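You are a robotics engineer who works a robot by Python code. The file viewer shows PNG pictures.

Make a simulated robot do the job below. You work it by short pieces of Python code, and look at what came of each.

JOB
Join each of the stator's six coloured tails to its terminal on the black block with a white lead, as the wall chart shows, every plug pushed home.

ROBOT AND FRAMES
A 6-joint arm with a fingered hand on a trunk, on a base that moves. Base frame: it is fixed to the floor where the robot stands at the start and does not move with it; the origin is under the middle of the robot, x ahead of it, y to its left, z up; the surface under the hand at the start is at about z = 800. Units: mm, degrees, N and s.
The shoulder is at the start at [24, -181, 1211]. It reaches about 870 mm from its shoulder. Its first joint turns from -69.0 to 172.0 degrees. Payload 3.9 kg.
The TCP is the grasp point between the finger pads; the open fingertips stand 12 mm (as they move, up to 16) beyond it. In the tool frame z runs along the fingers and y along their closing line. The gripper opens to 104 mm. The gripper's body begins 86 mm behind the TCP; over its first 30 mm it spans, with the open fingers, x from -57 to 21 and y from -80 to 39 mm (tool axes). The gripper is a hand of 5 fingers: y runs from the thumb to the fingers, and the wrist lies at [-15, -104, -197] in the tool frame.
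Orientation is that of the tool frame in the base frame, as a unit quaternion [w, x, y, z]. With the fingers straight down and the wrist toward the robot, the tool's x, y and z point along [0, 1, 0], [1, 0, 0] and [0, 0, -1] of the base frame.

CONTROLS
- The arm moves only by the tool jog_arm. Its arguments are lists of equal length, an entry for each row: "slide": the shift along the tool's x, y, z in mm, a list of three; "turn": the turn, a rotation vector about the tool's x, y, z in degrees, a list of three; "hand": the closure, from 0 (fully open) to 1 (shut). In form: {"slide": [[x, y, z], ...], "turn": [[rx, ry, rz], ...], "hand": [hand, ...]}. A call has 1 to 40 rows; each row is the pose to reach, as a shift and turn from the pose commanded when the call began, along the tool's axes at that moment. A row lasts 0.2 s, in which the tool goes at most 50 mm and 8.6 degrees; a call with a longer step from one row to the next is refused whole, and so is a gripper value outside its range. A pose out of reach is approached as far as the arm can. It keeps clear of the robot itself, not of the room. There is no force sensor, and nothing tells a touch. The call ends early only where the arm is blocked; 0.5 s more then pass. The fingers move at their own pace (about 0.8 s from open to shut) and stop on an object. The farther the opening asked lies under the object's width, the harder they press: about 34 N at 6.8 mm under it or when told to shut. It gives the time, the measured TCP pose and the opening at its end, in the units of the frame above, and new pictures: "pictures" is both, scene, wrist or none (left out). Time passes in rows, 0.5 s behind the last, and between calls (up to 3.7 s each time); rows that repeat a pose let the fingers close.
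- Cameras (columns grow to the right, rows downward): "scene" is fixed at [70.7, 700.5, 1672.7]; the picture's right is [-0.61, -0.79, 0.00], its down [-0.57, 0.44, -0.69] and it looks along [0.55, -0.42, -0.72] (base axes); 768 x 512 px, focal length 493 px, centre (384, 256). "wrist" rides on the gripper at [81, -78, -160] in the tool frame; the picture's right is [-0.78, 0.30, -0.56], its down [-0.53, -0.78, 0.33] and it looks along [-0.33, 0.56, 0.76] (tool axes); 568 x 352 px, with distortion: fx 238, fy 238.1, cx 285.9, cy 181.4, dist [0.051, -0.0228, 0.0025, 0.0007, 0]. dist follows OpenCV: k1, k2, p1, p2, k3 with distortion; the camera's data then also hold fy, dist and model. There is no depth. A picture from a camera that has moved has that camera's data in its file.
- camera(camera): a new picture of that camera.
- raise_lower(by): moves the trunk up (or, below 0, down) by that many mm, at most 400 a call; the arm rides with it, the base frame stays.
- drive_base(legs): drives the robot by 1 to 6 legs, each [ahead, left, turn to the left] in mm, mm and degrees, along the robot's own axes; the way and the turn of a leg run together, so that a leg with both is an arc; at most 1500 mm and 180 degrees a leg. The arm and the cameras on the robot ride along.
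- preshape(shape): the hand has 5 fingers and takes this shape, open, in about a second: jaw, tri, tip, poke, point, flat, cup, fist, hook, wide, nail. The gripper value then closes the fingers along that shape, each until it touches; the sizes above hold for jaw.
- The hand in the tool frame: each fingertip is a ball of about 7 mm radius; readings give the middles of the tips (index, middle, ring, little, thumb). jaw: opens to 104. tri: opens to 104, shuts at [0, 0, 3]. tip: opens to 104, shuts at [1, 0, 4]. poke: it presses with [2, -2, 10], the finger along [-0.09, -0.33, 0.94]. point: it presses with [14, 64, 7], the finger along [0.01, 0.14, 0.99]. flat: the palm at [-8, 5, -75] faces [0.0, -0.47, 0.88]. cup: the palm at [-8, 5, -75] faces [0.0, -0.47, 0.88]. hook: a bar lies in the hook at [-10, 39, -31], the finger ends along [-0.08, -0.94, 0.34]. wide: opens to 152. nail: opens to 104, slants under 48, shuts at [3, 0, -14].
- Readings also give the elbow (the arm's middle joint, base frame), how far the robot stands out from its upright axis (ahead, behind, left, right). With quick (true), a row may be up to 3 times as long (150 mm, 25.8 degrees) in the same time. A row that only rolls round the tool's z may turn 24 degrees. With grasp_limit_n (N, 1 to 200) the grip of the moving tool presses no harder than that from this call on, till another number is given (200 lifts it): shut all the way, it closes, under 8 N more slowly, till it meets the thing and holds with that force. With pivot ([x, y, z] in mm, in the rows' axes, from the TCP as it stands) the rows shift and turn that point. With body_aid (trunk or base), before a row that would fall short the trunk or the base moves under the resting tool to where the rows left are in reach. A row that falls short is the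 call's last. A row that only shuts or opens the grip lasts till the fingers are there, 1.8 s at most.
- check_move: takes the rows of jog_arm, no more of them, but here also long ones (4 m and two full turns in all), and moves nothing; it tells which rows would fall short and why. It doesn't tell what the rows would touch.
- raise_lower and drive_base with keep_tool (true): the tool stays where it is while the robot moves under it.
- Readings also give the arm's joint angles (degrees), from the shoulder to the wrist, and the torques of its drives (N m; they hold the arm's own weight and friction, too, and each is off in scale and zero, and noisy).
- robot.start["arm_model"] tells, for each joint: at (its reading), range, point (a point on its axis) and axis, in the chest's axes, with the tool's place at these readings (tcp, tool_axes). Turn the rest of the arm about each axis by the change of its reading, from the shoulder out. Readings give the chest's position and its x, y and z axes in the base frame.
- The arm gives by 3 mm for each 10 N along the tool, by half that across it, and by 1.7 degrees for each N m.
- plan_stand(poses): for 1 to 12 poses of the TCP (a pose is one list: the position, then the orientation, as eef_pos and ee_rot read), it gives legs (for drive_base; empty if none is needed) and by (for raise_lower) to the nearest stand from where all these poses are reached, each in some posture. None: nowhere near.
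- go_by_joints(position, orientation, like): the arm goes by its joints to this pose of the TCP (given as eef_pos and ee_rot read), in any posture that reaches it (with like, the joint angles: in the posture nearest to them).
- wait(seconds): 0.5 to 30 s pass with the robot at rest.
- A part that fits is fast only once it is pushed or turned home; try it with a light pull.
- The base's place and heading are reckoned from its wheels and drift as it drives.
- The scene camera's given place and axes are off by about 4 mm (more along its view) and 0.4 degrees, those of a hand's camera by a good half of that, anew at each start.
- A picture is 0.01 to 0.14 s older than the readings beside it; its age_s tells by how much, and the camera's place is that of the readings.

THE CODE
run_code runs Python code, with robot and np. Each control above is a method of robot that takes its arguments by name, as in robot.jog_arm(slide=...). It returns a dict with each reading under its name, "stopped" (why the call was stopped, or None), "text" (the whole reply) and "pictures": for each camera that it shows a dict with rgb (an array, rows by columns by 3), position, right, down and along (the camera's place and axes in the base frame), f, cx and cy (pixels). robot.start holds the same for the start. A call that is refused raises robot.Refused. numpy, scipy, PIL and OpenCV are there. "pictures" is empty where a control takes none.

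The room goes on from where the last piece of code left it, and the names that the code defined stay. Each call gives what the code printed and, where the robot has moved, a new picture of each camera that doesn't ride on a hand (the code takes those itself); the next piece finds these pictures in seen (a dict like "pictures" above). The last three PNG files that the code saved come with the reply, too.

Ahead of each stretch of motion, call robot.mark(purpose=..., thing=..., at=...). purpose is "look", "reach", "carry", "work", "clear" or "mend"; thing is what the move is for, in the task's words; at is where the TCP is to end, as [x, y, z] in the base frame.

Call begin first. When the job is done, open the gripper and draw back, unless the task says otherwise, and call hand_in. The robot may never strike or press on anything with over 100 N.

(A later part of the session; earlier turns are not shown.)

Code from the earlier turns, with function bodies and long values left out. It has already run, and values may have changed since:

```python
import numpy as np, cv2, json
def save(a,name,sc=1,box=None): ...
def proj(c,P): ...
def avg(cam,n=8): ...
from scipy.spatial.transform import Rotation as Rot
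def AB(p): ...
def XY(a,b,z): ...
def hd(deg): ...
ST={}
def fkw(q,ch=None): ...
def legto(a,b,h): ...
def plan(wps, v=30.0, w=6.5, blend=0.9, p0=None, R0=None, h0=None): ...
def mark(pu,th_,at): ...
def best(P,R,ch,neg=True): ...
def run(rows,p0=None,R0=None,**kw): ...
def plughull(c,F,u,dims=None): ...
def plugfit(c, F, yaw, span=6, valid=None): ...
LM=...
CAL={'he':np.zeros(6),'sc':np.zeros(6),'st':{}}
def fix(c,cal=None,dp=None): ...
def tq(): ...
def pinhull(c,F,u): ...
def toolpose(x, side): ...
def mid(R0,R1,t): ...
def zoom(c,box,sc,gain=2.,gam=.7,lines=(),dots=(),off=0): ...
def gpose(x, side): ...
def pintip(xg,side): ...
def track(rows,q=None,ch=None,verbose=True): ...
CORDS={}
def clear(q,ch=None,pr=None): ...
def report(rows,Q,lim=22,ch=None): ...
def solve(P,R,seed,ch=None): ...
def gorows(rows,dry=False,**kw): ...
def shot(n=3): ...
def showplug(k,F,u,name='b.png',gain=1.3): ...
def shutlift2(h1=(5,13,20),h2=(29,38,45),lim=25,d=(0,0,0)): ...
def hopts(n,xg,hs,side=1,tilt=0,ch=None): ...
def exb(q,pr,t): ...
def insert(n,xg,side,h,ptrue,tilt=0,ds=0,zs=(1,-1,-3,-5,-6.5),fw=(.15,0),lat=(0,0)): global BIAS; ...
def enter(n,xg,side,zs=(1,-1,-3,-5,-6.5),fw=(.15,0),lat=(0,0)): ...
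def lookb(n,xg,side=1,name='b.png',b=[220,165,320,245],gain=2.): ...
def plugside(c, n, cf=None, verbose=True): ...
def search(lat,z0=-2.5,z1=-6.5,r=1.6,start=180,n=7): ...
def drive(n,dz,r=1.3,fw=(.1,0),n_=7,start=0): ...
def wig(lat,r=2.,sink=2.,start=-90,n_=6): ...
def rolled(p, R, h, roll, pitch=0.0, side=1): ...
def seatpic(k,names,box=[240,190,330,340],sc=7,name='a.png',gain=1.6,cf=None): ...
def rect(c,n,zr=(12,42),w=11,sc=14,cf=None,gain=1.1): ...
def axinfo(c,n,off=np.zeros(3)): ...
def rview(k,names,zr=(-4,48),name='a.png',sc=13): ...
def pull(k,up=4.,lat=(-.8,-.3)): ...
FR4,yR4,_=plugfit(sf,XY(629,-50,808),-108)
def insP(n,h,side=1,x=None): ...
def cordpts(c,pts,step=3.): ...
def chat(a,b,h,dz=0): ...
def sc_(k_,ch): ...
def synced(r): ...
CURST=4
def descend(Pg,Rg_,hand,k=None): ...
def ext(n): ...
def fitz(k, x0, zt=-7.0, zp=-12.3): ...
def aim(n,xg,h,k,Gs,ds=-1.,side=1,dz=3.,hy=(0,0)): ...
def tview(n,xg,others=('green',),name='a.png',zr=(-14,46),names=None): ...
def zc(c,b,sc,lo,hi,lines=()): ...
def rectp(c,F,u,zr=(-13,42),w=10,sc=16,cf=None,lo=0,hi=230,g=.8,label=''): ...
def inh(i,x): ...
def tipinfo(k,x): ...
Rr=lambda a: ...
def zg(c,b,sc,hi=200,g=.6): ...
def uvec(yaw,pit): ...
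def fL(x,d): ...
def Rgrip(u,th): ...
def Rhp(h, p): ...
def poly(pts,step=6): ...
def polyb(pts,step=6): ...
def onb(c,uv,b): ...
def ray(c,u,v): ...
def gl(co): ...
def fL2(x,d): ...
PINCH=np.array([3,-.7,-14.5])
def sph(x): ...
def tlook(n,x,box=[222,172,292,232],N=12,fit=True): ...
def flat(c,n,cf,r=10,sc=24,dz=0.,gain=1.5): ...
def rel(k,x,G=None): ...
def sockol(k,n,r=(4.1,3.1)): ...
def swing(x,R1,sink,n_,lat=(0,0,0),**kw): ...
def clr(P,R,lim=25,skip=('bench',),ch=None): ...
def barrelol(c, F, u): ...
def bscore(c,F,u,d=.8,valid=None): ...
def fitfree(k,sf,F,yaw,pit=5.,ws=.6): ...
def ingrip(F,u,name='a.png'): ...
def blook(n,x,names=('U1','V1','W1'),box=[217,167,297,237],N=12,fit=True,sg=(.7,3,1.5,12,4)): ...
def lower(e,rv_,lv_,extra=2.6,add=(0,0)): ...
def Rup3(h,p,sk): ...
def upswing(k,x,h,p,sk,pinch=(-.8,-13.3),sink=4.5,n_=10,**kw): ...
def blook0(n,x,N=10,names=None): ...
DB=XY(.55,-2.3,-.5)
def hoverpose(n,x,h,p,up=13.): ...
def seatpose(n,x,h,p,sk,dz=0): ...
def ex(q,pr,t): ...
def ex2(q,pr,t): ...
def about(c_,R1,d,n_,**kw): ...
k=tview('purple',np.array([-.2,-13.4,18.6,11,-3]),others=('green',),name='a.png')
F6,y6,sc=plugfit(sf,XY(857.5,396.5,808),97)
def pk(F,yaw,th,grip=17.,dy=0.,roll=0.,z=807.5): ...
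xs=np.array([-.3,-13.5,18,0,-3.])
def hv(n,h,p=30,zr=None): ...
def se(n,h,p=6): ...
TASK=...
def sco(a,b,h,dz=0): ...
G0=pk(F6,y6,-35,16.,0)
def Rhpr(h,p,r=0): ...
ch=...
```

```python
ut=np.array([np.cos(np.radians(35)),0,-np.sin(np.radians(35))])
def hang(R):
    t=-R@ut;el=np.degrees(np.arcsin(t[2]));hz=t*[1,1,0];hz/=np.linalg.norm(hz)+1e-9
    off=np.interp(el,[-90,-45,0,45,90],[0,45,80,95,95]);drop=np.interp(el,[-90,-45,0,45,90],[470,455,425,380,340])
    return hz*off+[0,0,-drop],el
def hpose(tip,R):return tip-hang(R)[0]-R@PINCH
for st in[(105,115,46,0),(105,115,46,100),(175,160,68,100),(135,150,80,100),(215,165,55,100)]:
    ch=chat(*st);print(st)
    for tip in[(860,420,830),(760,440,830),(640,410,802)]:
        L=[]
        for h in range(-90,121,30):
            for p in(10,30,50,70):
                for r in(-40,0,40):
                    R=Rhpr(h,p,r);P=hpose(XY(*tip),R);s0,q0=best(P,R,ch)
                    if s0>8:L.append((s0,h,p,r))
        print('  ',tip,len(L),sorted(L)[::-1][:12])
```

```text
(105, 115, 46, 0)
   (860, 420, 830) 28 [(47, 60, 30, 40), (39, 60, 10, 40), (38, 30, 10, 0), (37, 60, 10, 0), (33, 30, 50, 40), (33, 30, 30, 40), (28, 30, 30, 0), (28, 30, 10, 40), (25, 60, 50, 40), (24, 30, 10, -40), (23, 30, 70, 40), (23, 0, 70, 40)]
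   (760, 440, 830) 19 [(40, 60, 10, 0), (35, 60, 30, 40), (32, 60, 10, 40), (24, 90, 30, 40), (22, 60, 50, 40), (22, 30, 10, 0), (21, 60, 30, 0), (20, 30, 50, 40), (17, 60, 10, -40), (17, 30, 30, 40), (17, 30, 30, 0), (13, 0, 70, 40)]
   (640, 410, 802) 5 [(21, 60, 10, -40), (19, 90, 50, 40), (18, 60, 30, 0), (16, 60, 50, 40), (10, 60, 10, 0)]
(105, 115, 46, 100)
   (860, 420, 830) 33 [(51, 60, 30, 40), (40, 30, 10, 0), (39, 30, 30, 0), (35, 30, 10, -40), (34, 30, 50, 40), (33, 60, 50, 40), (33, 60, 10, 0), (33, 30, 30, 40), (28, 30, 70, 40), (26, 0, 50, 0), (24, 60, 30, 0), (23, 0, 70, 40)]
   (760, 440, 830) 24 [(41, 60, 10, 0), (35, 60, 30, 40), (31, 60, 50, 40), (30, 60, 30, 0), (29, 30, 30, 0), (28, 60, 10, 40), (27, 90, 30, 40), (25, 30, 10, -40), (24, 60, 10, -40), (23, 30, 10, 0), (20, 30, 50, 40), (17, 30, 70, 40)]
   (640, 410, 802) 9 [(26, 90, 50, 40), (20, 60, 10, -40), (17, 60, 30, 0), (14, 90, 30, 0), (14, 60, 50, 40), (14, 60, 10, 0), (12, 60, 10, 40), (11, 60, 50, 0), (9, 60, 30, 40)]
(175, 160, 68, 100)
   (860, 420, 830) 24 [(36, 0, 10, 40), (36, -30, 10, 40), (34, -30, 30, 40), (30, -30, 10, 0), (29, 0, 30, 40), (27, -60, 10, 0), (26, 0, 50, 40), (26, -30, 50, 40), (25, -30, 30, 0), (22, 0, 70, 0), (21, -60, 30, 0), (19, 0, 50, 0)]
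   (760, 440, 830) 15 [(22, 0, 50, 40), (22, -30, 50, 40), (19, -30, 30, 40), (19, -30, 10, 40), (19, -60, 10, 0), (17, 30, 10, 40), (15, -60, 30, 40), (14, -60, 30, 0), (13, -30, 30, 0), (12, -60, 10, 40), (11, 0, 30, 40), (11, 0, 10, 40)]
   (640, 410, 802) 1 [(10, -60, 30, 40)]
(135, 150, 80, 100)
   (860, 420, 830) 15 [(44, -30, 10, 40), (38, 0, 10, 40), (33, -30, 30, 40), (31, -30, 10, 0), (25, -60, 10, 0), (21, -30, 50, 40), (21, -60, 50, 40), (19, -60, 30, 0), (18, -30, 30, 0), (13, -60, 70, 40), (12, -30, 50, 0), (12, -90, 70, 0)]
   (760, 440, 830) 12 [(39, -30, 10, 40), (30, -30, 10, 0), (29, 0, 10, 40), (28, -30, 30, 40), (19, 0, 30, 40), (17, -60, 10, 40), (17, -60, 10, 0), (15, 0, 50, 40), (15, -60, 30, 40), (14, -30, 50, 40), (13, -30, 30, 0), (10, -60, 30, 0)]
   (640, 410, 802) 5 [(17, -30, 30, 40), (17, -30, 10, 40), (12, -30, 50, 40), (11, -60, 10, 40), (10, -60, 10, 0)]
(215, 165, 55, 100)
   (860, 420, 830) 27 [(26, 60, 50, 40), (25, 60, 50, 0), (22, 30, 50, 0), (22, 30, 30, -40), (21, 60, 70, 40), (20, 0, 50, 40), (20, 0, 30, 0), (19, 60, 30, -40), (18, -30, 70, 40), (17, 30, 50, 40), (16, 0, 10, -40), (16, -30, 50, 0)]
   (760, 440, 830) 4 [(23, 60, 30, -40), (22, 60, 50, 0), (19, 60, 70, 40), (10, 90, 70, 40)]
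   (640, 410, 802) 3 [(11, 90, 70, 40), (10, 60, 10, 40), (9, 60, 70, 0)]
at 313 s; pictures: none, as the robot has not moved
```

```python
for st in[(105,115,46,-40),(105,115,46,50),(105,115,46,100),(90,100,42,0),(120,115,40,0),(110,140,38,0),(130,150,35,0),(150,170,30,0)]:print(st,sco(*st))
for st in[(215,165,55,0),(230,175,50,0),(200,165,60,0),(215,165,55,40)]:
    ch=chat(*st);print(st,best(*G0,ch))
    for tip in[(860,420,830),(790,440,825),(740,450,820)]:
        L=[]
        for h in range(15,106,15):
            for p in(20,35,50,65):
                for r in(-30,0,30):
                    R=Rhpr(h,p,r);P=hpose(XY(*tip),R);s0,q0=best(P,R,ch)
                    if s0>8:L.append((s0,best(P,R,chat(105,115,46,st[3]))[0],h,p,r))
        print('  ',tip,len(L),sorted(L,key=lambda t:-min(t[:2]))[:7])
```

```text
(105, 115, 46, -40) {'L6': -99, 'V1': 17, 'W1': 10, 'yel': 27, 'pink': 18, 'blue': 25, 'R4': 18, 'mid': 30}
(105, 115, 46, 50) {'L6': -99, 'V1': 16, 'W1': 5, 'yel': 36, 'pink': 27, 'blue': 27, 'R4': 12, 'mid': 32}
(105, 115, 46, 100) {'L6': -99, 'V1': 8, 'W1': -99, 'yel': 38, 'pink': 30, 'blue': 25, 'R4': 12, 'mid': 29}
(90, 100, 42, 0) {'L6': -99, 'V1': 23, 'W1': 21, 'yel': 38, 'pink': 29, 'blue': 22, 'R4': 1, 'mid': 29}
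(120, 115, 40, 0) {'L6': -99, 'V1': 24, 'W1': 21, 'yel': 32, 'pink': 22, 'blue': 15, 'R4': 3, 'mid': 24}
(110, 140, 38, 0) {'L6': -99, 'V1': 25, 'W1': 22, 'yel': 34, 'pink': 24, 'blue': 19, 'R4': 0, 'mid': 26}
(130, 150, 35, 0) {'L6': -99, 'V1': 28, 'W1': 25, 'yel': 31, 'pink': 19, 'blue': 11, 'R4': -1, 'mid': 20}
(150, 170, 30, 0) {'L6': -99, 'V1': 30, 'W1': 30, 'yel': 25, 'pink': 15, 'blue': 1, 'R4': -5, 'mid': 12}
(215, 165, 55, 0) (22, array([ 40.8,   4.7,  42. , -46.4, -78.4,  42.8]))
   (860, 420, 830) 18 [(24, 25, 45, 50, 30), (25, 21, 45, 35, 0), (19, 25, 15, 35, 30), (35, 19, 60, 50, 30), (17, 28, 30, 50, 30), (16, 23, 15, 20, 30), (16, 19, 30, 20, -30)]
   (790, 440, 825) 8 [(20, 19, 60, 50, 30), (13, 21, 45, 50, 30), (12, 19, 45, 35, 0), (33, 11, 75, 50, 30), (9, 7, 60, 65, 30), (15, 6, 45, 50, 0), (14, 1, 60, 50, 0)]
   (740, 450, 820) 8 [(23, 13, 75, 50, 30), (11, 17, 60, 50, 30), (11, 3, 45, 50, 0), (17, 0, 60, 50, 0), (9, 0, 75, 65, 30), (9, -2, 45, 35, -30), (12, -4, 60, 35, -30)]
(230, 175, 50, 0) (22, array([ 40.7,  -0.6,  42.3, -50.6, -77.7,  42. ]))
   (860, 420, 830) 20 [(25, 34, 60, 35, 30), (24, 25, 45, 50, 30), (24, 21, 45, 35, 0), (19, 25, 15, 35, 30), (31, 19, 60, 50, 30), (25, 17, 45, 20, -30), (16, 19, 30, 20, -30)]
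   (790, 440, 825) 9 [(19, 19, 60, 50, 30), (23, 14, 60, 35, 0), (13, 21, 45, 50, 30), (12, 15, 45, 20, -30), (11, 19, 45, 35, 0), (25, 11, 60, 20, -30), (11, 36, 60, 35, 30)]
   (740, 450, 820) 6 [(13, 16, 60, 35, 0), (21, 13, 75, 50, 30), (15, 11, 60, 20, -30), (11, 17, 60, 50, 30), (26, 3, 75, 20, -30), (10, 0, 60, 50, 0)]
(200, 165, 60, 0) (24, array([ 38.4,  10.8,  45. , -41.1, -79.7,  42.6]))
   (860, 420, 830) 15 [(20, 28, 30, 50, 30), (17, 25, 15, 35, 30), (16, 17, 45, 65, 30), (14, 23, 15, 20, 30), (14, 25, 15, 35, 0), (23, 13, 30, 50, 0), (12, 19, 15, 20, -30)]
   (790, 440, 825) 13 [(13, 13, 15, 35, 30), (12, 21, 45, 50, 30), (10, 21, 30, 50, 30), (13, 10, 45, 65, 30), (10, 9, 15, 20, 30), (15, 7, 30, 50, 0), (18, 7, 60, 65, 30)]
   (740, 450, 820) 6 [(19, 4, 60, 65, 30), (14, 3, 45, 50, 0), (25, 0, 60, 50, 0), (17, 0, 75, 65, 30), (15, -2, 45, 35, -30), (26, -4, 60, 35, -30)]
(215, 165, 55, 40) (9, array([ 43.1,   4.6,  29.8, -48.6, -71.7,  50.3]))
   (860, 420, 830) 21 [(22, 28, 45, 50, 30), (32, 22, 60, 50, 30), (18, 31, 30, 50, 30), (17, 25, 15, 35, 30), (16, 23, 15, 20, 30), (19, 16, 30, 50, 0), (16, 18, 45, 65, 30)]
   (790, 440, 825) 10 [(18, 22, 60, 50, 30), (10, 24, 45, 50, 30), (10, 13, 45, 65, 30), (9, 17, 15, 50, 30), (17, 9, 60, 65, 30), (20, 8, 45, 50, 0), (12, 4, 75, 65, 30)]
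   (740, 450, 820) 10 [(21, 15, 75, 50, 30), (9, 21, 60, 50, 30), (11, 6, 45, 50, 0), (15, 6, 60, 65, 30), (21, 3, 60, 50, 0), (15, 1, 75, 65, 30), (12, 0, 45, 35, -30)]
at 313 s; pictures: none, as the robot has not moved
```

```python
print(CAL['st'],CURST,DB)
CORDS['W2']=polyb([(815,342,938),(813,335,975),(800,300,990),(795,240,975),(800,190,960),(812,150,965),(825,120,1000),(830,120,1050),(812,140,1075),(795,157,1055),(792,159,1025)])
SB=(220,168,53);chB=chat(*SB)
G0=pk(F6,y6,-35,16.,0);sG,qG=best(*G0,chB);print(sG,qG)
Hv=(G0[0]+XY(0,12,45),G0[1]);qH=solve(*Hv,qG,chB);print(qH,clr(*Hv,lim=40,ch=chB))
print(legto(*SB))
p0,R0=ST['cp'].copy(),ST['cR'].copy();pa=k['p'].copy()
# joint path in the present stand toward the hover's joint angles
Pb=pa-40*hd(-12)+[0,0,12];qb=solve(Pb,R0,ST['q']);print(qb,clr(Pb,R0,lim=40))
for t in(0,.2,.4,.6,.8,1):
    q=qb+(qH-qb)*t;pA,RA=fkw(q,ST['ch']);pB,RB=fkw(q,chB)
    print(t,AB(pA).round(),{n:(round(v[0]),v[1]) for n,v in clear(q,ST['ch']).items() if v[0]<30},AB(pB).round(),{n:(round(v[0]),v[1]) for n,v in clear(q,chB).items() if v[0]<30})
```

```text
{0: array([ 2.7,  1.5, -0.1]), 1: array([ 2.1, -0.3, -0.1]), 2: array([ 3.4,  0.2, -0.1])} 4 [ 1.1 -2.1 -0.5]
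21 [ 41.2   2.6  41.5 -48.1 -77.9  42.7]
[ 43.    1.9  47.  -47.9 -83.2  37.5] (24, {'wall': (32, 'iPIP'), 'block': (19, 'tIP')})
[110.08227269505232, -52.92249737475961, 6.699999999999996]
[ -5.6  32.5 116.7 -27.2 -41.4 -23.1] (27, {'blue': (18, 'tIP'), 'purple': (40, 'itip'), 'plug purple': (31, 'itip'), 'cord W2': (37, 'itip')})
0 [ 764.  165. 1015.] {'blue': (18, 'tIP')} [ 866.  291. 1015.] {'cord G': (18, 'ttip'), 'cord W2': (26, 'tmeta'), 'cord L1': (10, 'palm')}
0.2 [808. 141. 959.] {'stator': (-2, 'tIP'), 'pink': (29, 'tMCP'), 'blue': (-12, 'tMCP'), 'purple': (-13, 'cDIP'), 'plug purple': (-9, 'cmid'), 'cord V2': (0, 'iprox'), 'cord W2': (-3, 'itip'), 'cord L1': (-8, 'imid')} [912. 272. 959.] {'wall': (27, 'iDIP'), 'block': (19, 'cam'), 'plug V2': (18, 'tmeta'), 'cord V2': (1, 'tmeta'), 'cord G': (7, 'ctip'), 'cord W2': (-8, 'flange'), 'cord L1': (-17, 'flange')}
0.4 [826. 138. 906.] {'stator': (-32, 'tIP'), 'red': (12, 'cmid'), 'blue': (-5, 'flange'), 'purple': (-7, 'ctip'), 'plug red': (19, 'cmid'), 'plug purple': (-7, 'palm'), 'cord V2': (-12, 'palm'), 'cord W2': (-9, 'cMCP'), 'cord L1': (-6, 'cMCP')} [930. 271. 906.] {'wall': (-2, 'iDIP'), 'block': (1, 'cam'), 'plug V2': (5, 'flange'), 'plug U2': (1, 'flange'), 'plug W2': (24, 'palm'), 'plug U1': (2, 'cam'), 'cord V2': (3, 'flange'), 'cord G': (-30, 'flange'), 'cord W2': (-21, 'flange2'), 'cord L1': (-39, 'flange2')}
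0.6 [822. 160. 865.] {'block': (9, 'iMCP'), 'stator': (-38, 'tIP'), 'red': (22, 'cDIP'), 'blue': (26, 'flange'), 'purple': (0, 'ctip'), 'plug V2': (18, 'iMCP'), 'plug purple': (16, 'palm'), 'cord V2': (-17, 'palm'), 'cord W2': (-14, 'palm'), 'cord L1': (-8, 'palm')} [924. 293. 865.] {'wall': (-8, 'iPIP'), 'block': (-2, 'tmeta'), 'plug V2': (25, 'flange'), 'plug U2': (-8, 'flange'), 'plug W2': (-11, 'flange'), 'plug U1': (-14, 'W'), 'cord V2': (30, 'flange'), 'cord G': (-7, 'flange'), 'cord W2': (-29, 'flange2'), 'cord L1': (-25, 'wrist')}
0.8 [802. 202. 842.] {'block': (-19, 'tmeta'), 'stator': (4, 'cDIP'), 'plug V2': (-14, 'iMCP'), 'plug U2': (21, 'palm'), 'cord V2': (5, 'palm'), 'cord G': (29, 'palm'), 'cord W2': (9, 'palm'), 'cord L1': (15, 'palm')} [899. 332. 842.] {'wall': (4, 'iPIP'), 'block': (-19, 'tmeta'), 'plug W2': (-6, 'flange'), 'plug U1': (17, 'flange2'), 'cord W2': (-2, 'flange'), 'cord L1': (16, 'flange2')}
1 [771. 254. 842.] {'block': (-27, 'imid'), 'plug V2': (1, 'cprox'), 'plug U2': (-2, 'iMCP'), 'plug W2': (20, 'iMCP'), 'plug U1': (2, 'palm'), 'cord V2': (5, 'cMCP'), 'cord G': (15, 'palm'), 'cord W2': (23, 'palm'), 'cord L1': (7, 'palm')} [862. 380. 842.] {'block': (19, 'tIP')}
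at 313 s; pictures: none, as the robot has not moved
```

```python
MB=(XY(800,470,1030),Rhpr(-30,45,15));qM=best(*MB,chB);print(qM);qM=qM[1]
MA=fkw(qM,ST['ch']);print(AB(MA[0]),clr(*MA,lim=60))
for t in np.linspace(0,1,6):
    ch=chat(105+115*t,115+53*t,46.3+6.7*t);print(AB(fkw(qM,ch)[0]).round(),{n:(round(v[0]),v[1]) for n,v in clear(qM,ch).items() if v[0]<50})
op=[(pa+[0,0,-1.],R0,.9),(pa+[0,0,-1.5],R0,.8),(pa+[0,0,-1.5],R0,.8)]
Pb=pa-42*hd(-12)+[0,0,12]
rows1=plan([(Pb,R0,.8,16),(XY(715,230,1040),mid(R0,MA[1],.4),.8),(MA[0],MA[1],.8)],p0=op[-1][0],R0=R0,h0=.8)
Q=gorows(op+rows1,dry=True)
rows2=plan([(XY(845,430,920),mid(MB[1],Hv[1],.8),.8),(Hv[0],Hv[1],.8,20)],p0=MB[0],R0=MB[1],h0=.8)
Q2,ok=track(rows2,qM,chB);report(rows2,Q2,lim=35,ch=chB)
```

```text
(3, array([ 35.8, -13.3,  89.4, -52.4, -72.4, -13.9]))
[ 719.4  350.9 1029.9] (3, {})
[ 716.  347. 1030.] {}
[ 733.  372. 1030.] {}
[ 750.  397. 1030.] {}
[ 767.  422. 1030.] {}
[ 784.  446. 1030.] {}
[ 800.  470. 1030.] {}
rows 16 err 0 maxstep 11.1 margin 10.0 body 1.3 12 min|q6| 36.0 minq4 89.0 end [ 35.8 -13.3  89.4 -52.4 -72.4 -13.9]
  near: {'blue': (8, 'tMCP', 2), 'purple': (11, 'itip', 3), 'plug purple': (1, 'itip', 3), 'cord V2': (22, 'imid', 1), 'cord W2': (10, 'cDIP', 2), 'cord L1': (23, 'iDIP', 2)}
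every row is in reach
fingertips at the last pose, as now bent (base frame): [[613.0, 518.0, 1038.0], [585.0, 517.0, 1076.0], [588.0, 509.0, 1093.0], [590.0, 503.0, 1105.0], [601.0, 503.0, 1036.0]]
rows 13 err 0 maxstep 7.4 margin 10.0 body 2.5 0 min|q6| 73.0 minq4 47.0 end [ 43.    1.9  46.9 -47.9 -83.2  37.5]
  near: {'block': (17, 'tIP', 10), 'wall': (32, 'iPIP', 12)}
at 313 s; pictures: scene
```

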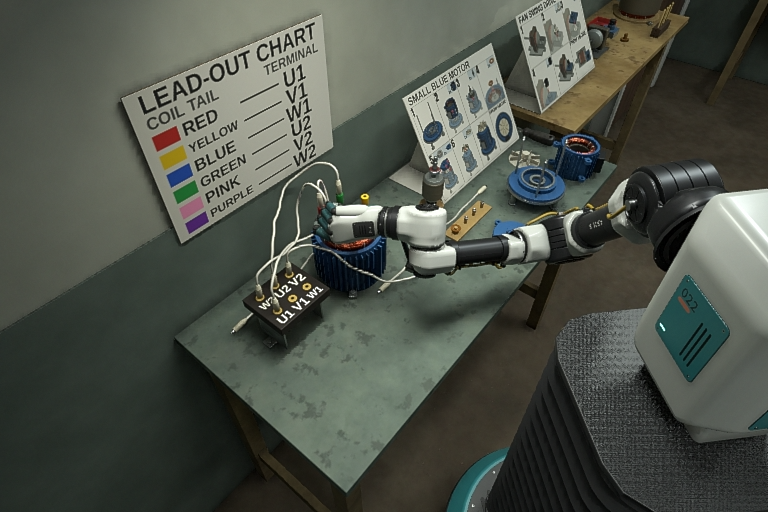

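```python
L=[]
for pos in[(810,440,1050),(800,460,1030),(830,450,1060)]:
  for h in(-45,-30,-15,0,15):
    for p in(30,45,60):
        for r in(0,15,30):
            R=Rhpr(h,p,r);s0,q0=best(XY(*pos),R,chB)
            if s0>12:
                ang=np.degrees(Rot.from_matrix(R@R0.T).magnitude())+np.degrees(Rot.from_matrix(R@Hv[1].T).magnitude());L.append((round(ang),s0,pos,h,p,r))
print(sorted(L)[:12],np.degrees(Rot.from_matrix(R0@Hv[1].T).magnitude()))
```

```text
[(83, 13, (830, 450, 1060), -45, 45, 15), (86, 15, (830, 450, 1060), -45, 45, 0), (87, 13, (830, 450, 1060), -30, 45, 15), (88, 13, (830, 450, 1060), -45, 45, 30), (91, 15, (810, 440, 1050), -45, 60, 15), (91, 17, (830, 450, 1060), -45, 60, 15), (92, 17, (830, 450, 1060), -30, 45, 0), (93, 13, (810, 440, 1050), -45, 60, 30), (93, 15, (830, 450, 1060), -45, 60, 30), (95, 16, (830, 450, 1060), -15, 45, 15), (96, 13, (810, 440, 1050), -30, 60, 30), (96, 17, (830, 450, 1060), -30, 60, 30)] 81.190598650025
at 313 s; pictures: none, as the robot has not moved
```

```python
MB=(XY(825,450,1050),Rhpr(-35,55,12));sM,qM=best(*MB,chB);print(sM,qM)
MA=fkw(qM,ST['ch']);print(AB(MA[0]),clr(*MA,lim=60))
for t in np.linspace(0,1,6):
    ch=chat(105+115*t,115+53*t,46.3+6.7*t);print(AB(fkw(qM,ch)[0]).round(),{n:(round(v[0]),v[1]) for n,v in clear(qM,ch).items() if v[0]<60})
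rows1=plan([(Pb,R0,.8,16),(XY(730,215,1055),mid(R0,MA[1],.35),.8),(MA[0],MA[1],.8)],p0=op[-1][0],R0=R0,h0=.8)
Q=gorows(op+rows1,dry=True)
for i,((p,R,h),q) in enumerate(zip(op+rows1,Q)):print(i,AB(p).round(),{n:(round(v[0]),v[1]) for n,v in clear(q,None,(p,R)).items() if v[0]<25})
rows2=plan([(XY(850,425,920),mid(MB[1],Hv[1],.8),.8),(Hv[0],Hv[1],.8,20)],p0=MB[0],R0=MB[1],h0=.8)
Q2,ok=track(rows2,qM,chB);report(rows2,Q2,lim=35,ch=chB)
```

```text
17 [ 42.7  -5.8  90.2 -38.7 -85.4 -13.5]
[ 742.   328.2 1050. ] (17, {})
[ 739.  325. 1050.] {}
[ 756.  350. 1050.] {}
[ 774.  375. 1050.] {}
[ 791.  400. 1050.] {}
[ 808.  425. 1050.] {}
[ 825.  450. 1050.] {}
rows 18 err 0 maxstep 8.4 margin 17.0 body 9.7 13 min|q6| 36.0 minq4 90.0 end [ 42.7  -5.8  90.2 -38.7 -85.4 -13.5]
  near: {'blue': (8, 'tMCP', 2), 'purple': (11, 'itip', 3), 'plug purple': (1, 'itip', 3), 'cord V2': (22, 'imid', 1), 'cord W2': (10, 'cDIP', 2), 'cord L1': (23, 'iDIP', 2)}
every row is in reach
fingertips at the last pose, as now bent (base frame): [[643.0, 501.0, 1060.0], [621.0, 499.0, 1102.0], [626.0, 490.0, 1118.0], [630.0, 484.0, 1129.0], [629.0, 486.0, 1059.0]]
0 [ 803.  157. 1002.] {'blue': (8, 'tMCP'), 'purple': (11, 'itip'), 'plug purple': (1, 'itip'), 'cord V2': (23, 'imid'), 'cord W2': (10, 'cDIP'), 'cord L1': (23, 'iDIP')}
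1 [ 803.  157. 1002.] {'blue': (8, 'tMCP'), 'purple': (11, 'itip'), 'plug purple': (1, 'itip'), 'cord V2': (22, 'imid'), 'cord W2': (10, 'cDIP'), 'cord L1': (23, 'iDIP')}
2 [ 803.  157. 1002.] {'blue': (8, 'tMCP'), 'purple': (11, 'itip'), 'plug purple': (1, 'itip'), 'cord V2': (22, 'imid'), 'cord W2': (10, 'cDIP'), 'cord L1': (23, 'iDIP')}
3 [ 802.  157. 1002.] {'blue': (8, 'tMCP'), 'purple': (11, 'itip'), 'plug purple': (1, 'itip'), 'cord V2': (22, 'imid'), 'cord W2': (10, 'cDIP'), 'cord L1': (23, 'iDIP')}
4 [ 795.  159. 1004.] {'blue': (11, 'tprox'), 'purple': (15, 'itip'), 'plug purple': (4, 'itip'), 'cord W2': (18, 'cDIP')}
5 [ 781.  162. 1009.] {'blue': (13, 'tIP'), 'purple': (24, 'itip'), 'plug purple': (15, 'itip')}
6 [ 768.  165. 1014.] {'blue': (17, 'tIP')}
7 [ 756.  175. 1023.] {}
8 [ 746.  190. 1035.] {}
9 [ 737.  205. 1047.] {}
10 [ 732.  222. 1054.] {}
11 [ 733.  240. 1054.] {}
12 [ 735.  259. 1053.] {}
13 [ 737.  278. 1052.] {}
14 [ 739.  296. 1051.] {}
15 [ 741.  315. 1051.] {}
16 [ 742.  327. 1050.] {}
17 [ 742.  328. 1050.] {}
rows 13 err 0 maxstep 7.5 margin 17.0 body 11.9 0 min|q6| 83.0 minq4 47.0 end [ 43.    1.9  46.9 -47.9 -83.2  37.5]
  near: {'block': (17, 'tIP', 10), 'wall': (32, 'iPIP', 12)}
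at 313 s; pictures: scene
```

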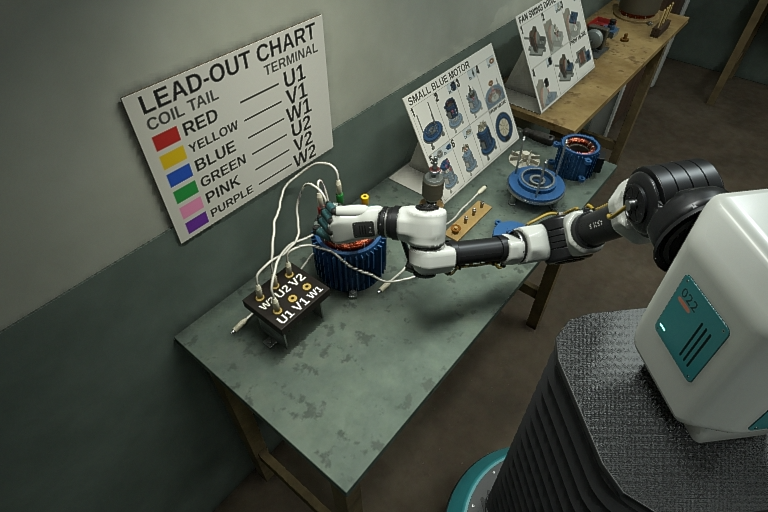

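```python
mark('clear','plug in the purple tail',Pb)
run(op+rows1[:4],ST['cp'],ST['cR'])
k=shot(4);save(zoom(k,[120,90,420,330],4.5,gain=1.6),'a.png')
```

```text
t 315.3 stopped None pos [708.7, 336.0, 1015.1] AB [ 766.4  166.6 1015.1] gap 21.1 tips [2.7, 18.1, -14.3] [2.9, -17.7, -14.8] 
  q [-5.2, 32.6, 0.0, 116.8, -26.7, -41.7, -23.4] tq [5.38, 9.5, 0.6, 5.93, -0.8, 0.71, 0.07] chest [69.1, 119.1, 1237.1]
  miss [-1.3  0.9  1.2] [-0.2 -0.3  0.2]
at 315 s; pictures: scene, a.png
```

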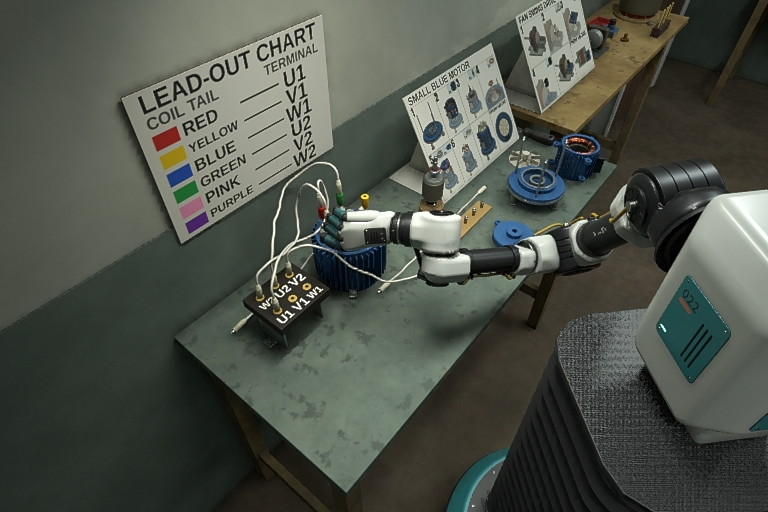

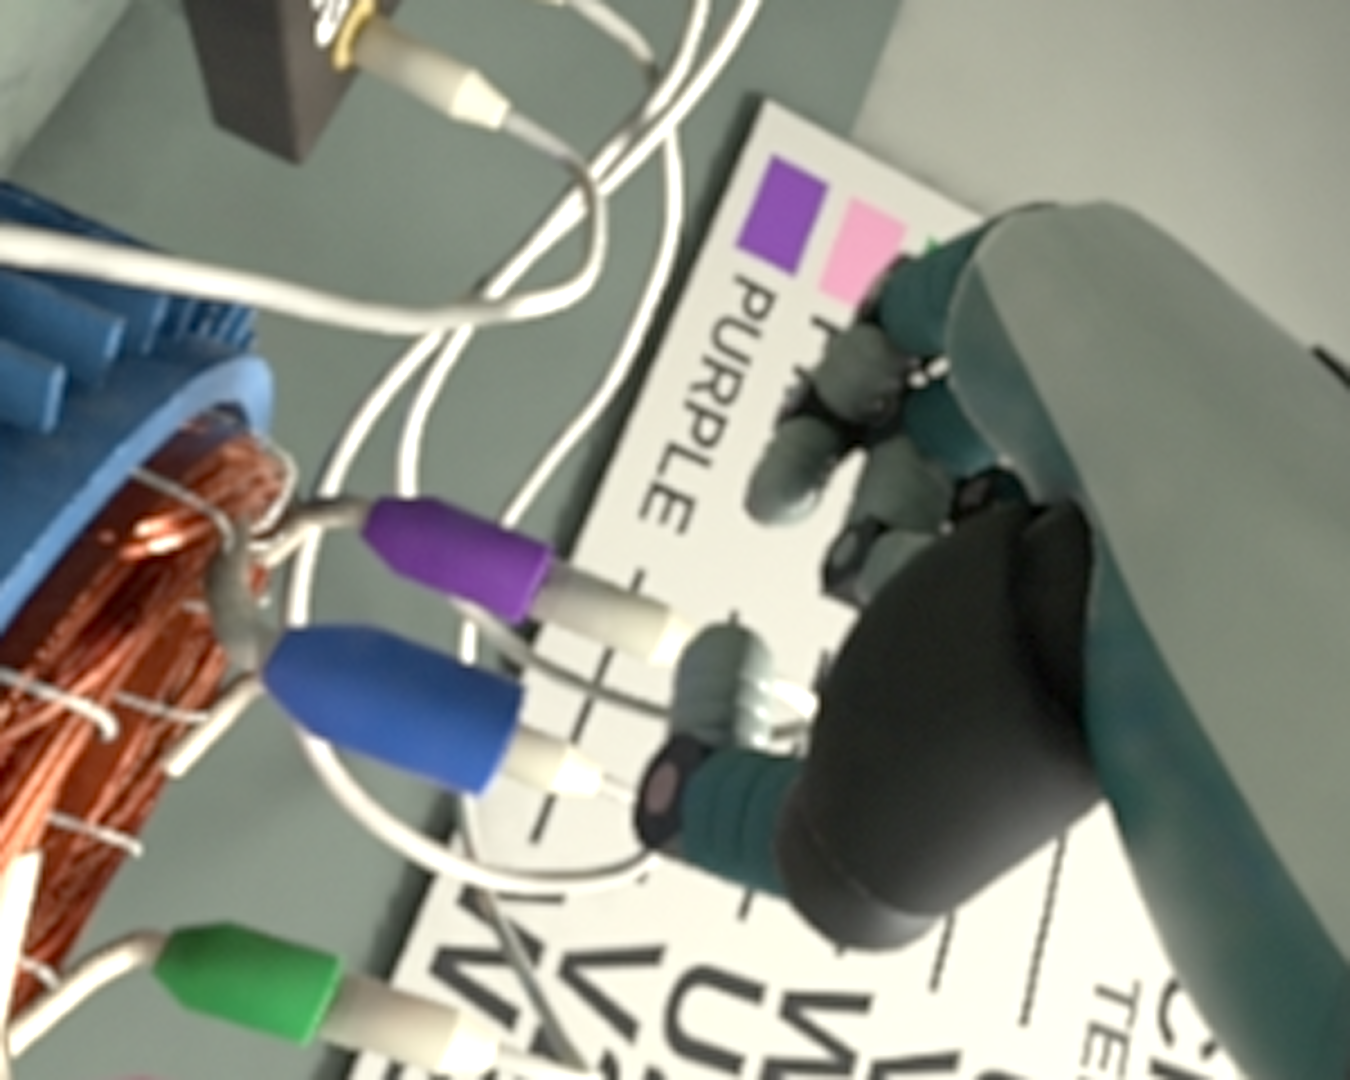

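```python
mark('reach','plug of the sixth white lead behind the block',G0[0])
rows1b=plan([(XY(728,215,1058),mid(R0,MA[1],.35),.8),(MA[0],MA[1],.8)],p0=ST['cp'],R0=ST['cR'],h0=.8)
gorows(rows1b)
s=avg('scene',6);save(zoom(s,[215,130,460,360],6,gain=1.3),'a.png')
```

```text
rows 12 err 0 maxstep 8.7 margin 17.0 body 9.4 6 min|q6| 42.0 minq4 90.0 end [ 42.9  -5.9  89.8 -38.7 -85.3 -13.4]
  near: {'blue': (18, 'tIP', 0), 'plug purple': (29, 'itip', 0)}
t 318.7 stopped None pos [646.2, 489.2, 1050.1] AB [ 740.3  330.  1050.1] gap 21.1 tips [2.7, 18.1, -14.3] [2.9, -17.7, -14.8] 
  q [42.4, -6.0, 0.0, 91.4, -38.6, -85.8, -14.2] tq [14.69, 1.16, 0.88, 5.71, -0.81, 0.9, -0.04] chest [67.9, 122.5, 1236.8]
  miss [-2.1  1.4  0.1] [-0.1 -0.1  0.3]
at 319 s; pictures: scene, a.png
```

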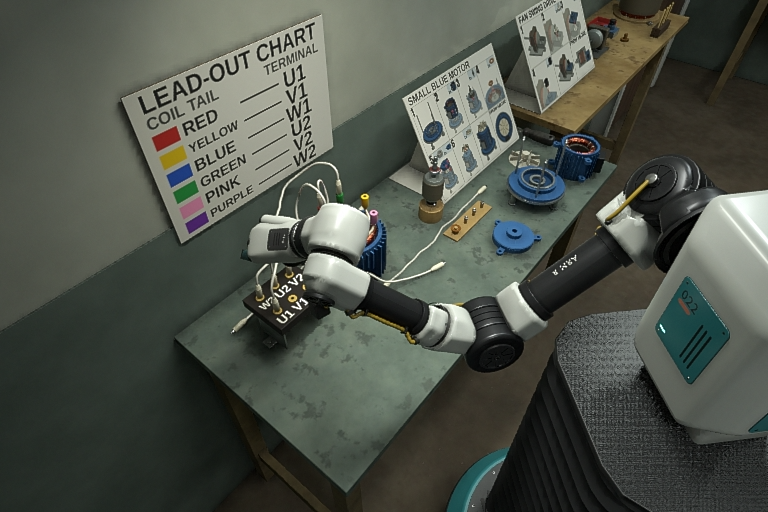

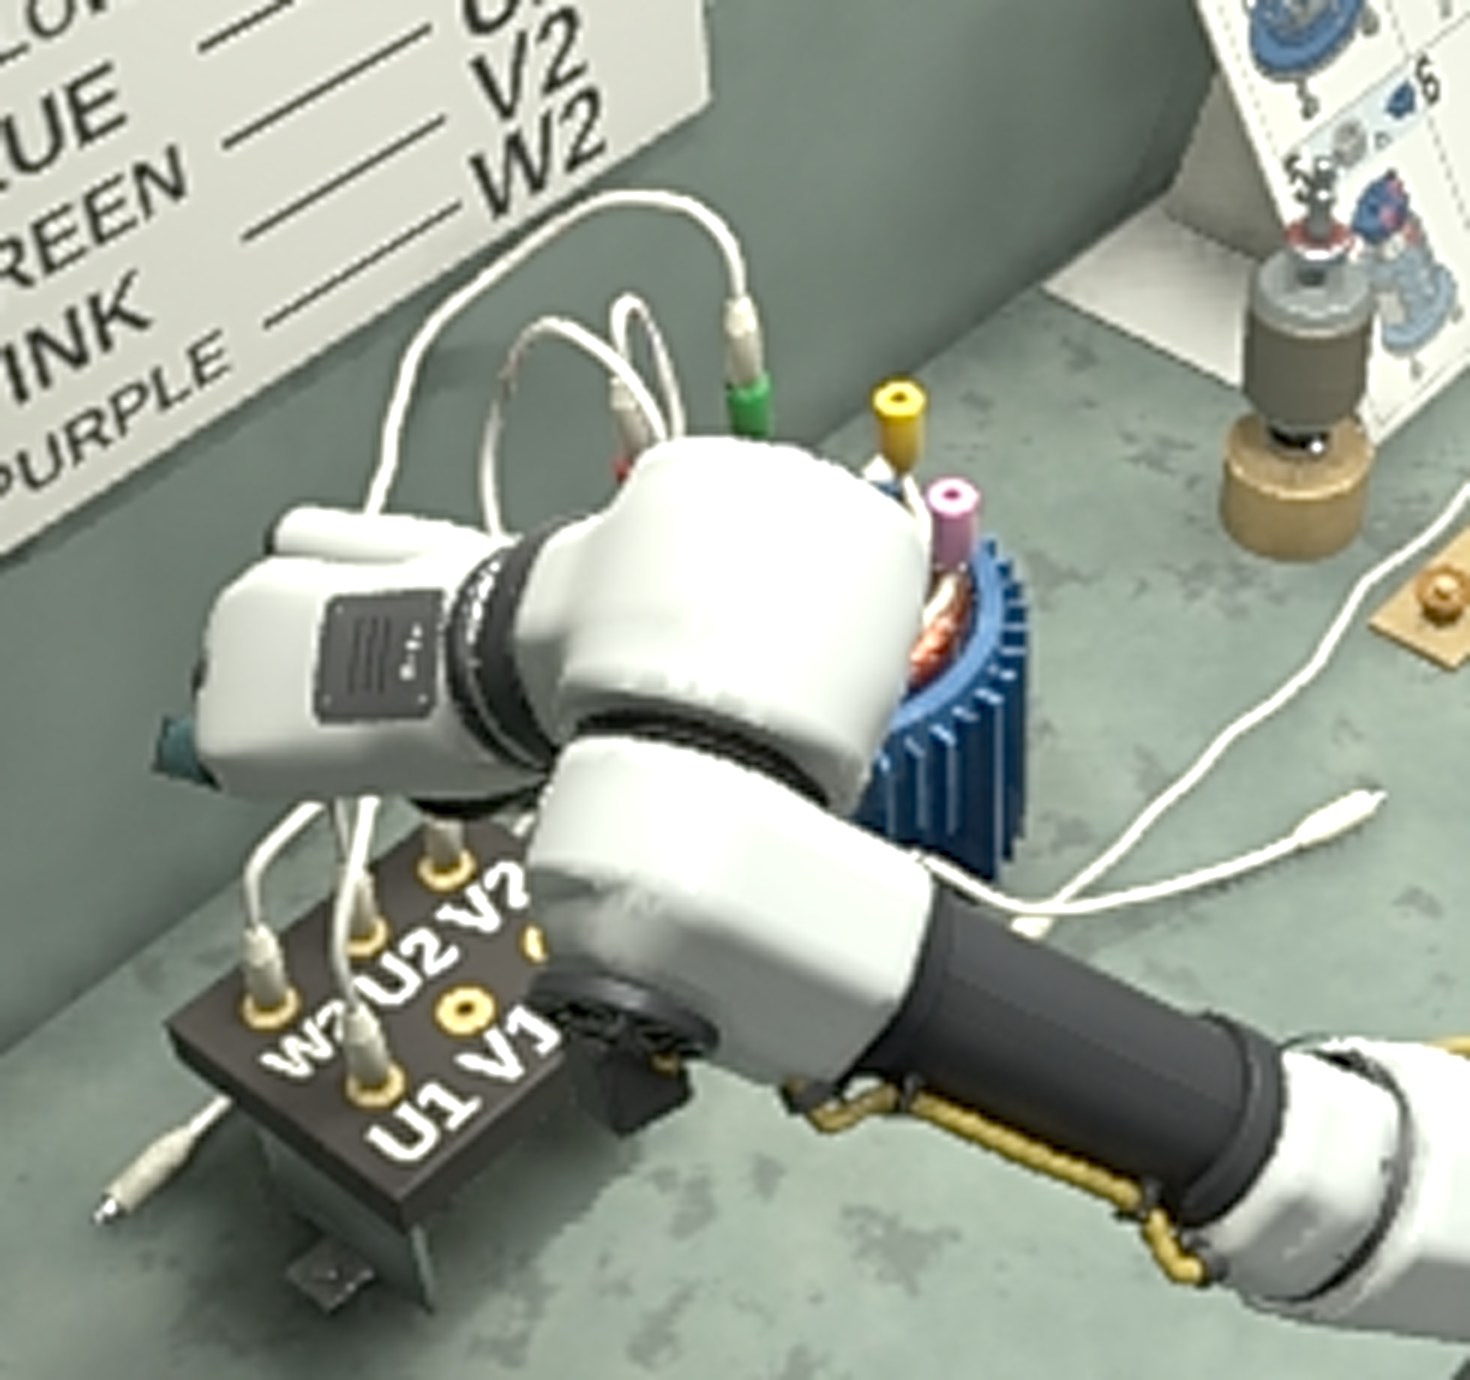

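```python
print(ST['r']['elbow'],legto(*SB))
r=robot.drive_base(legs=[legto(*SB)]);print(r['stopped']);synced(r);CURST=5
k=shot(8);save(cv2.resize(k['rgb'],None,fx=2.5,fy=2.5,interpolation=cv2.INTER_CUBIC),'a.png')
```

```text
[334.4, 285.9, 1007.9] [110.08227269505232, -52.92249737475961, 6.699999999999996]
None
t 320.8 stopped None pos [700.1, 629.2, 1049.6] AB [ 824.5  454.1 1049.6] gap 21.1 tips [2.7, 18.1, -14.3] [2.9, -17.7, -14.8] 
  q [42.3, -6.0, 0.0, 91.6, -38.6, -85.9, -14.3] tq [14.57, 1.08, 0.83, 5.99, -0.91, 1.0, -0.02] chest [168.4, 197.9, 1238.2]
[177.4, 216.1, 66.1]
at 321 s; pictures: scene, a.png
```

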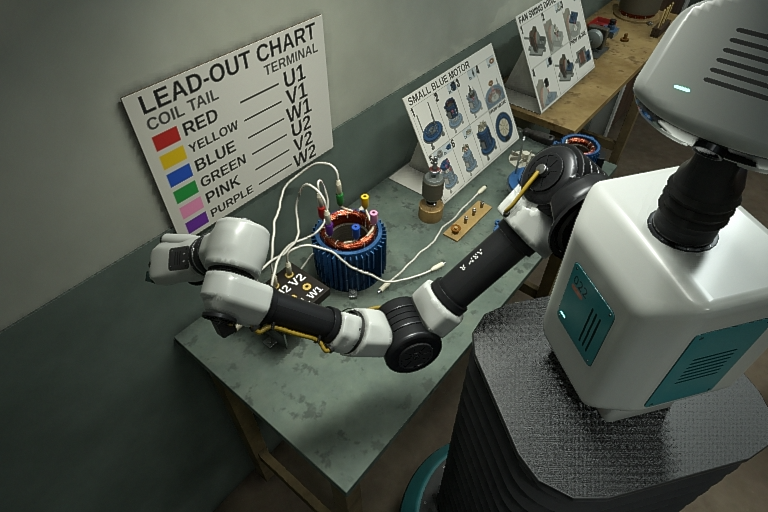

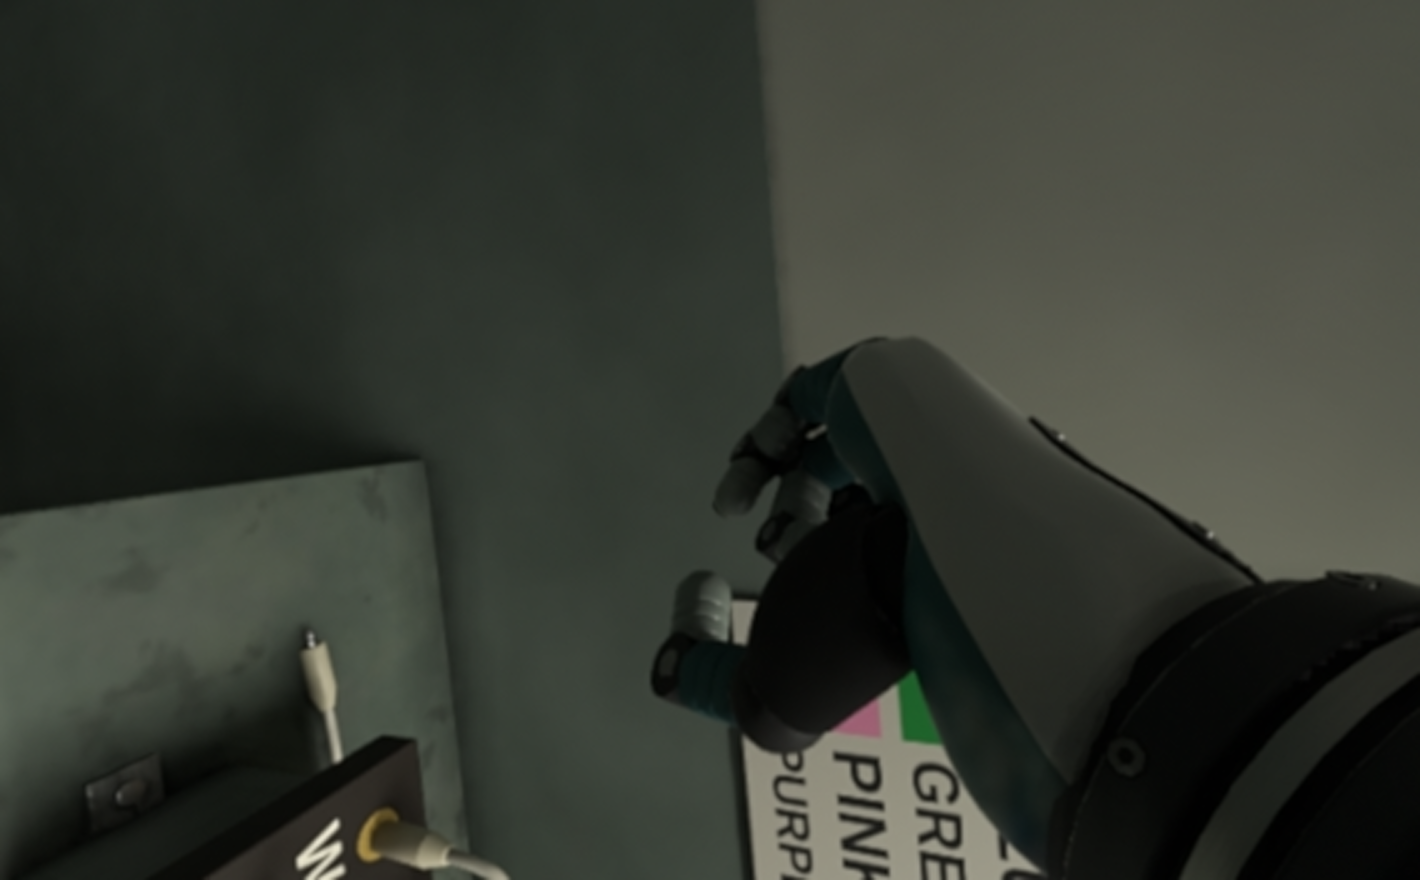

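```python
kf=fix(k);Fw,yw,sc=plugfit(kf,F6,y6);print(AB(Fw),yw,sc)
cs=[XY(838,369,898),XY(838,369,875),LM['W2']]
save(zoom(k,[70,225,200,352],8,gain=2.2,lines=[plughull(kf,Fw,hd(yw)),pinhull(kf,Fw,hd(yw))],dots=[proj(kf,c)[0] for c in cs]),'a.png')
sAll=avg('scene',12);save(zoom(sAll,[265,150,470,310],8,gain=1.3),'b.png')
```

```text
[858.3 397.8 808. ] 95.93136318619374 46.62602
at 321 s; pictures: a.png, b.png
```

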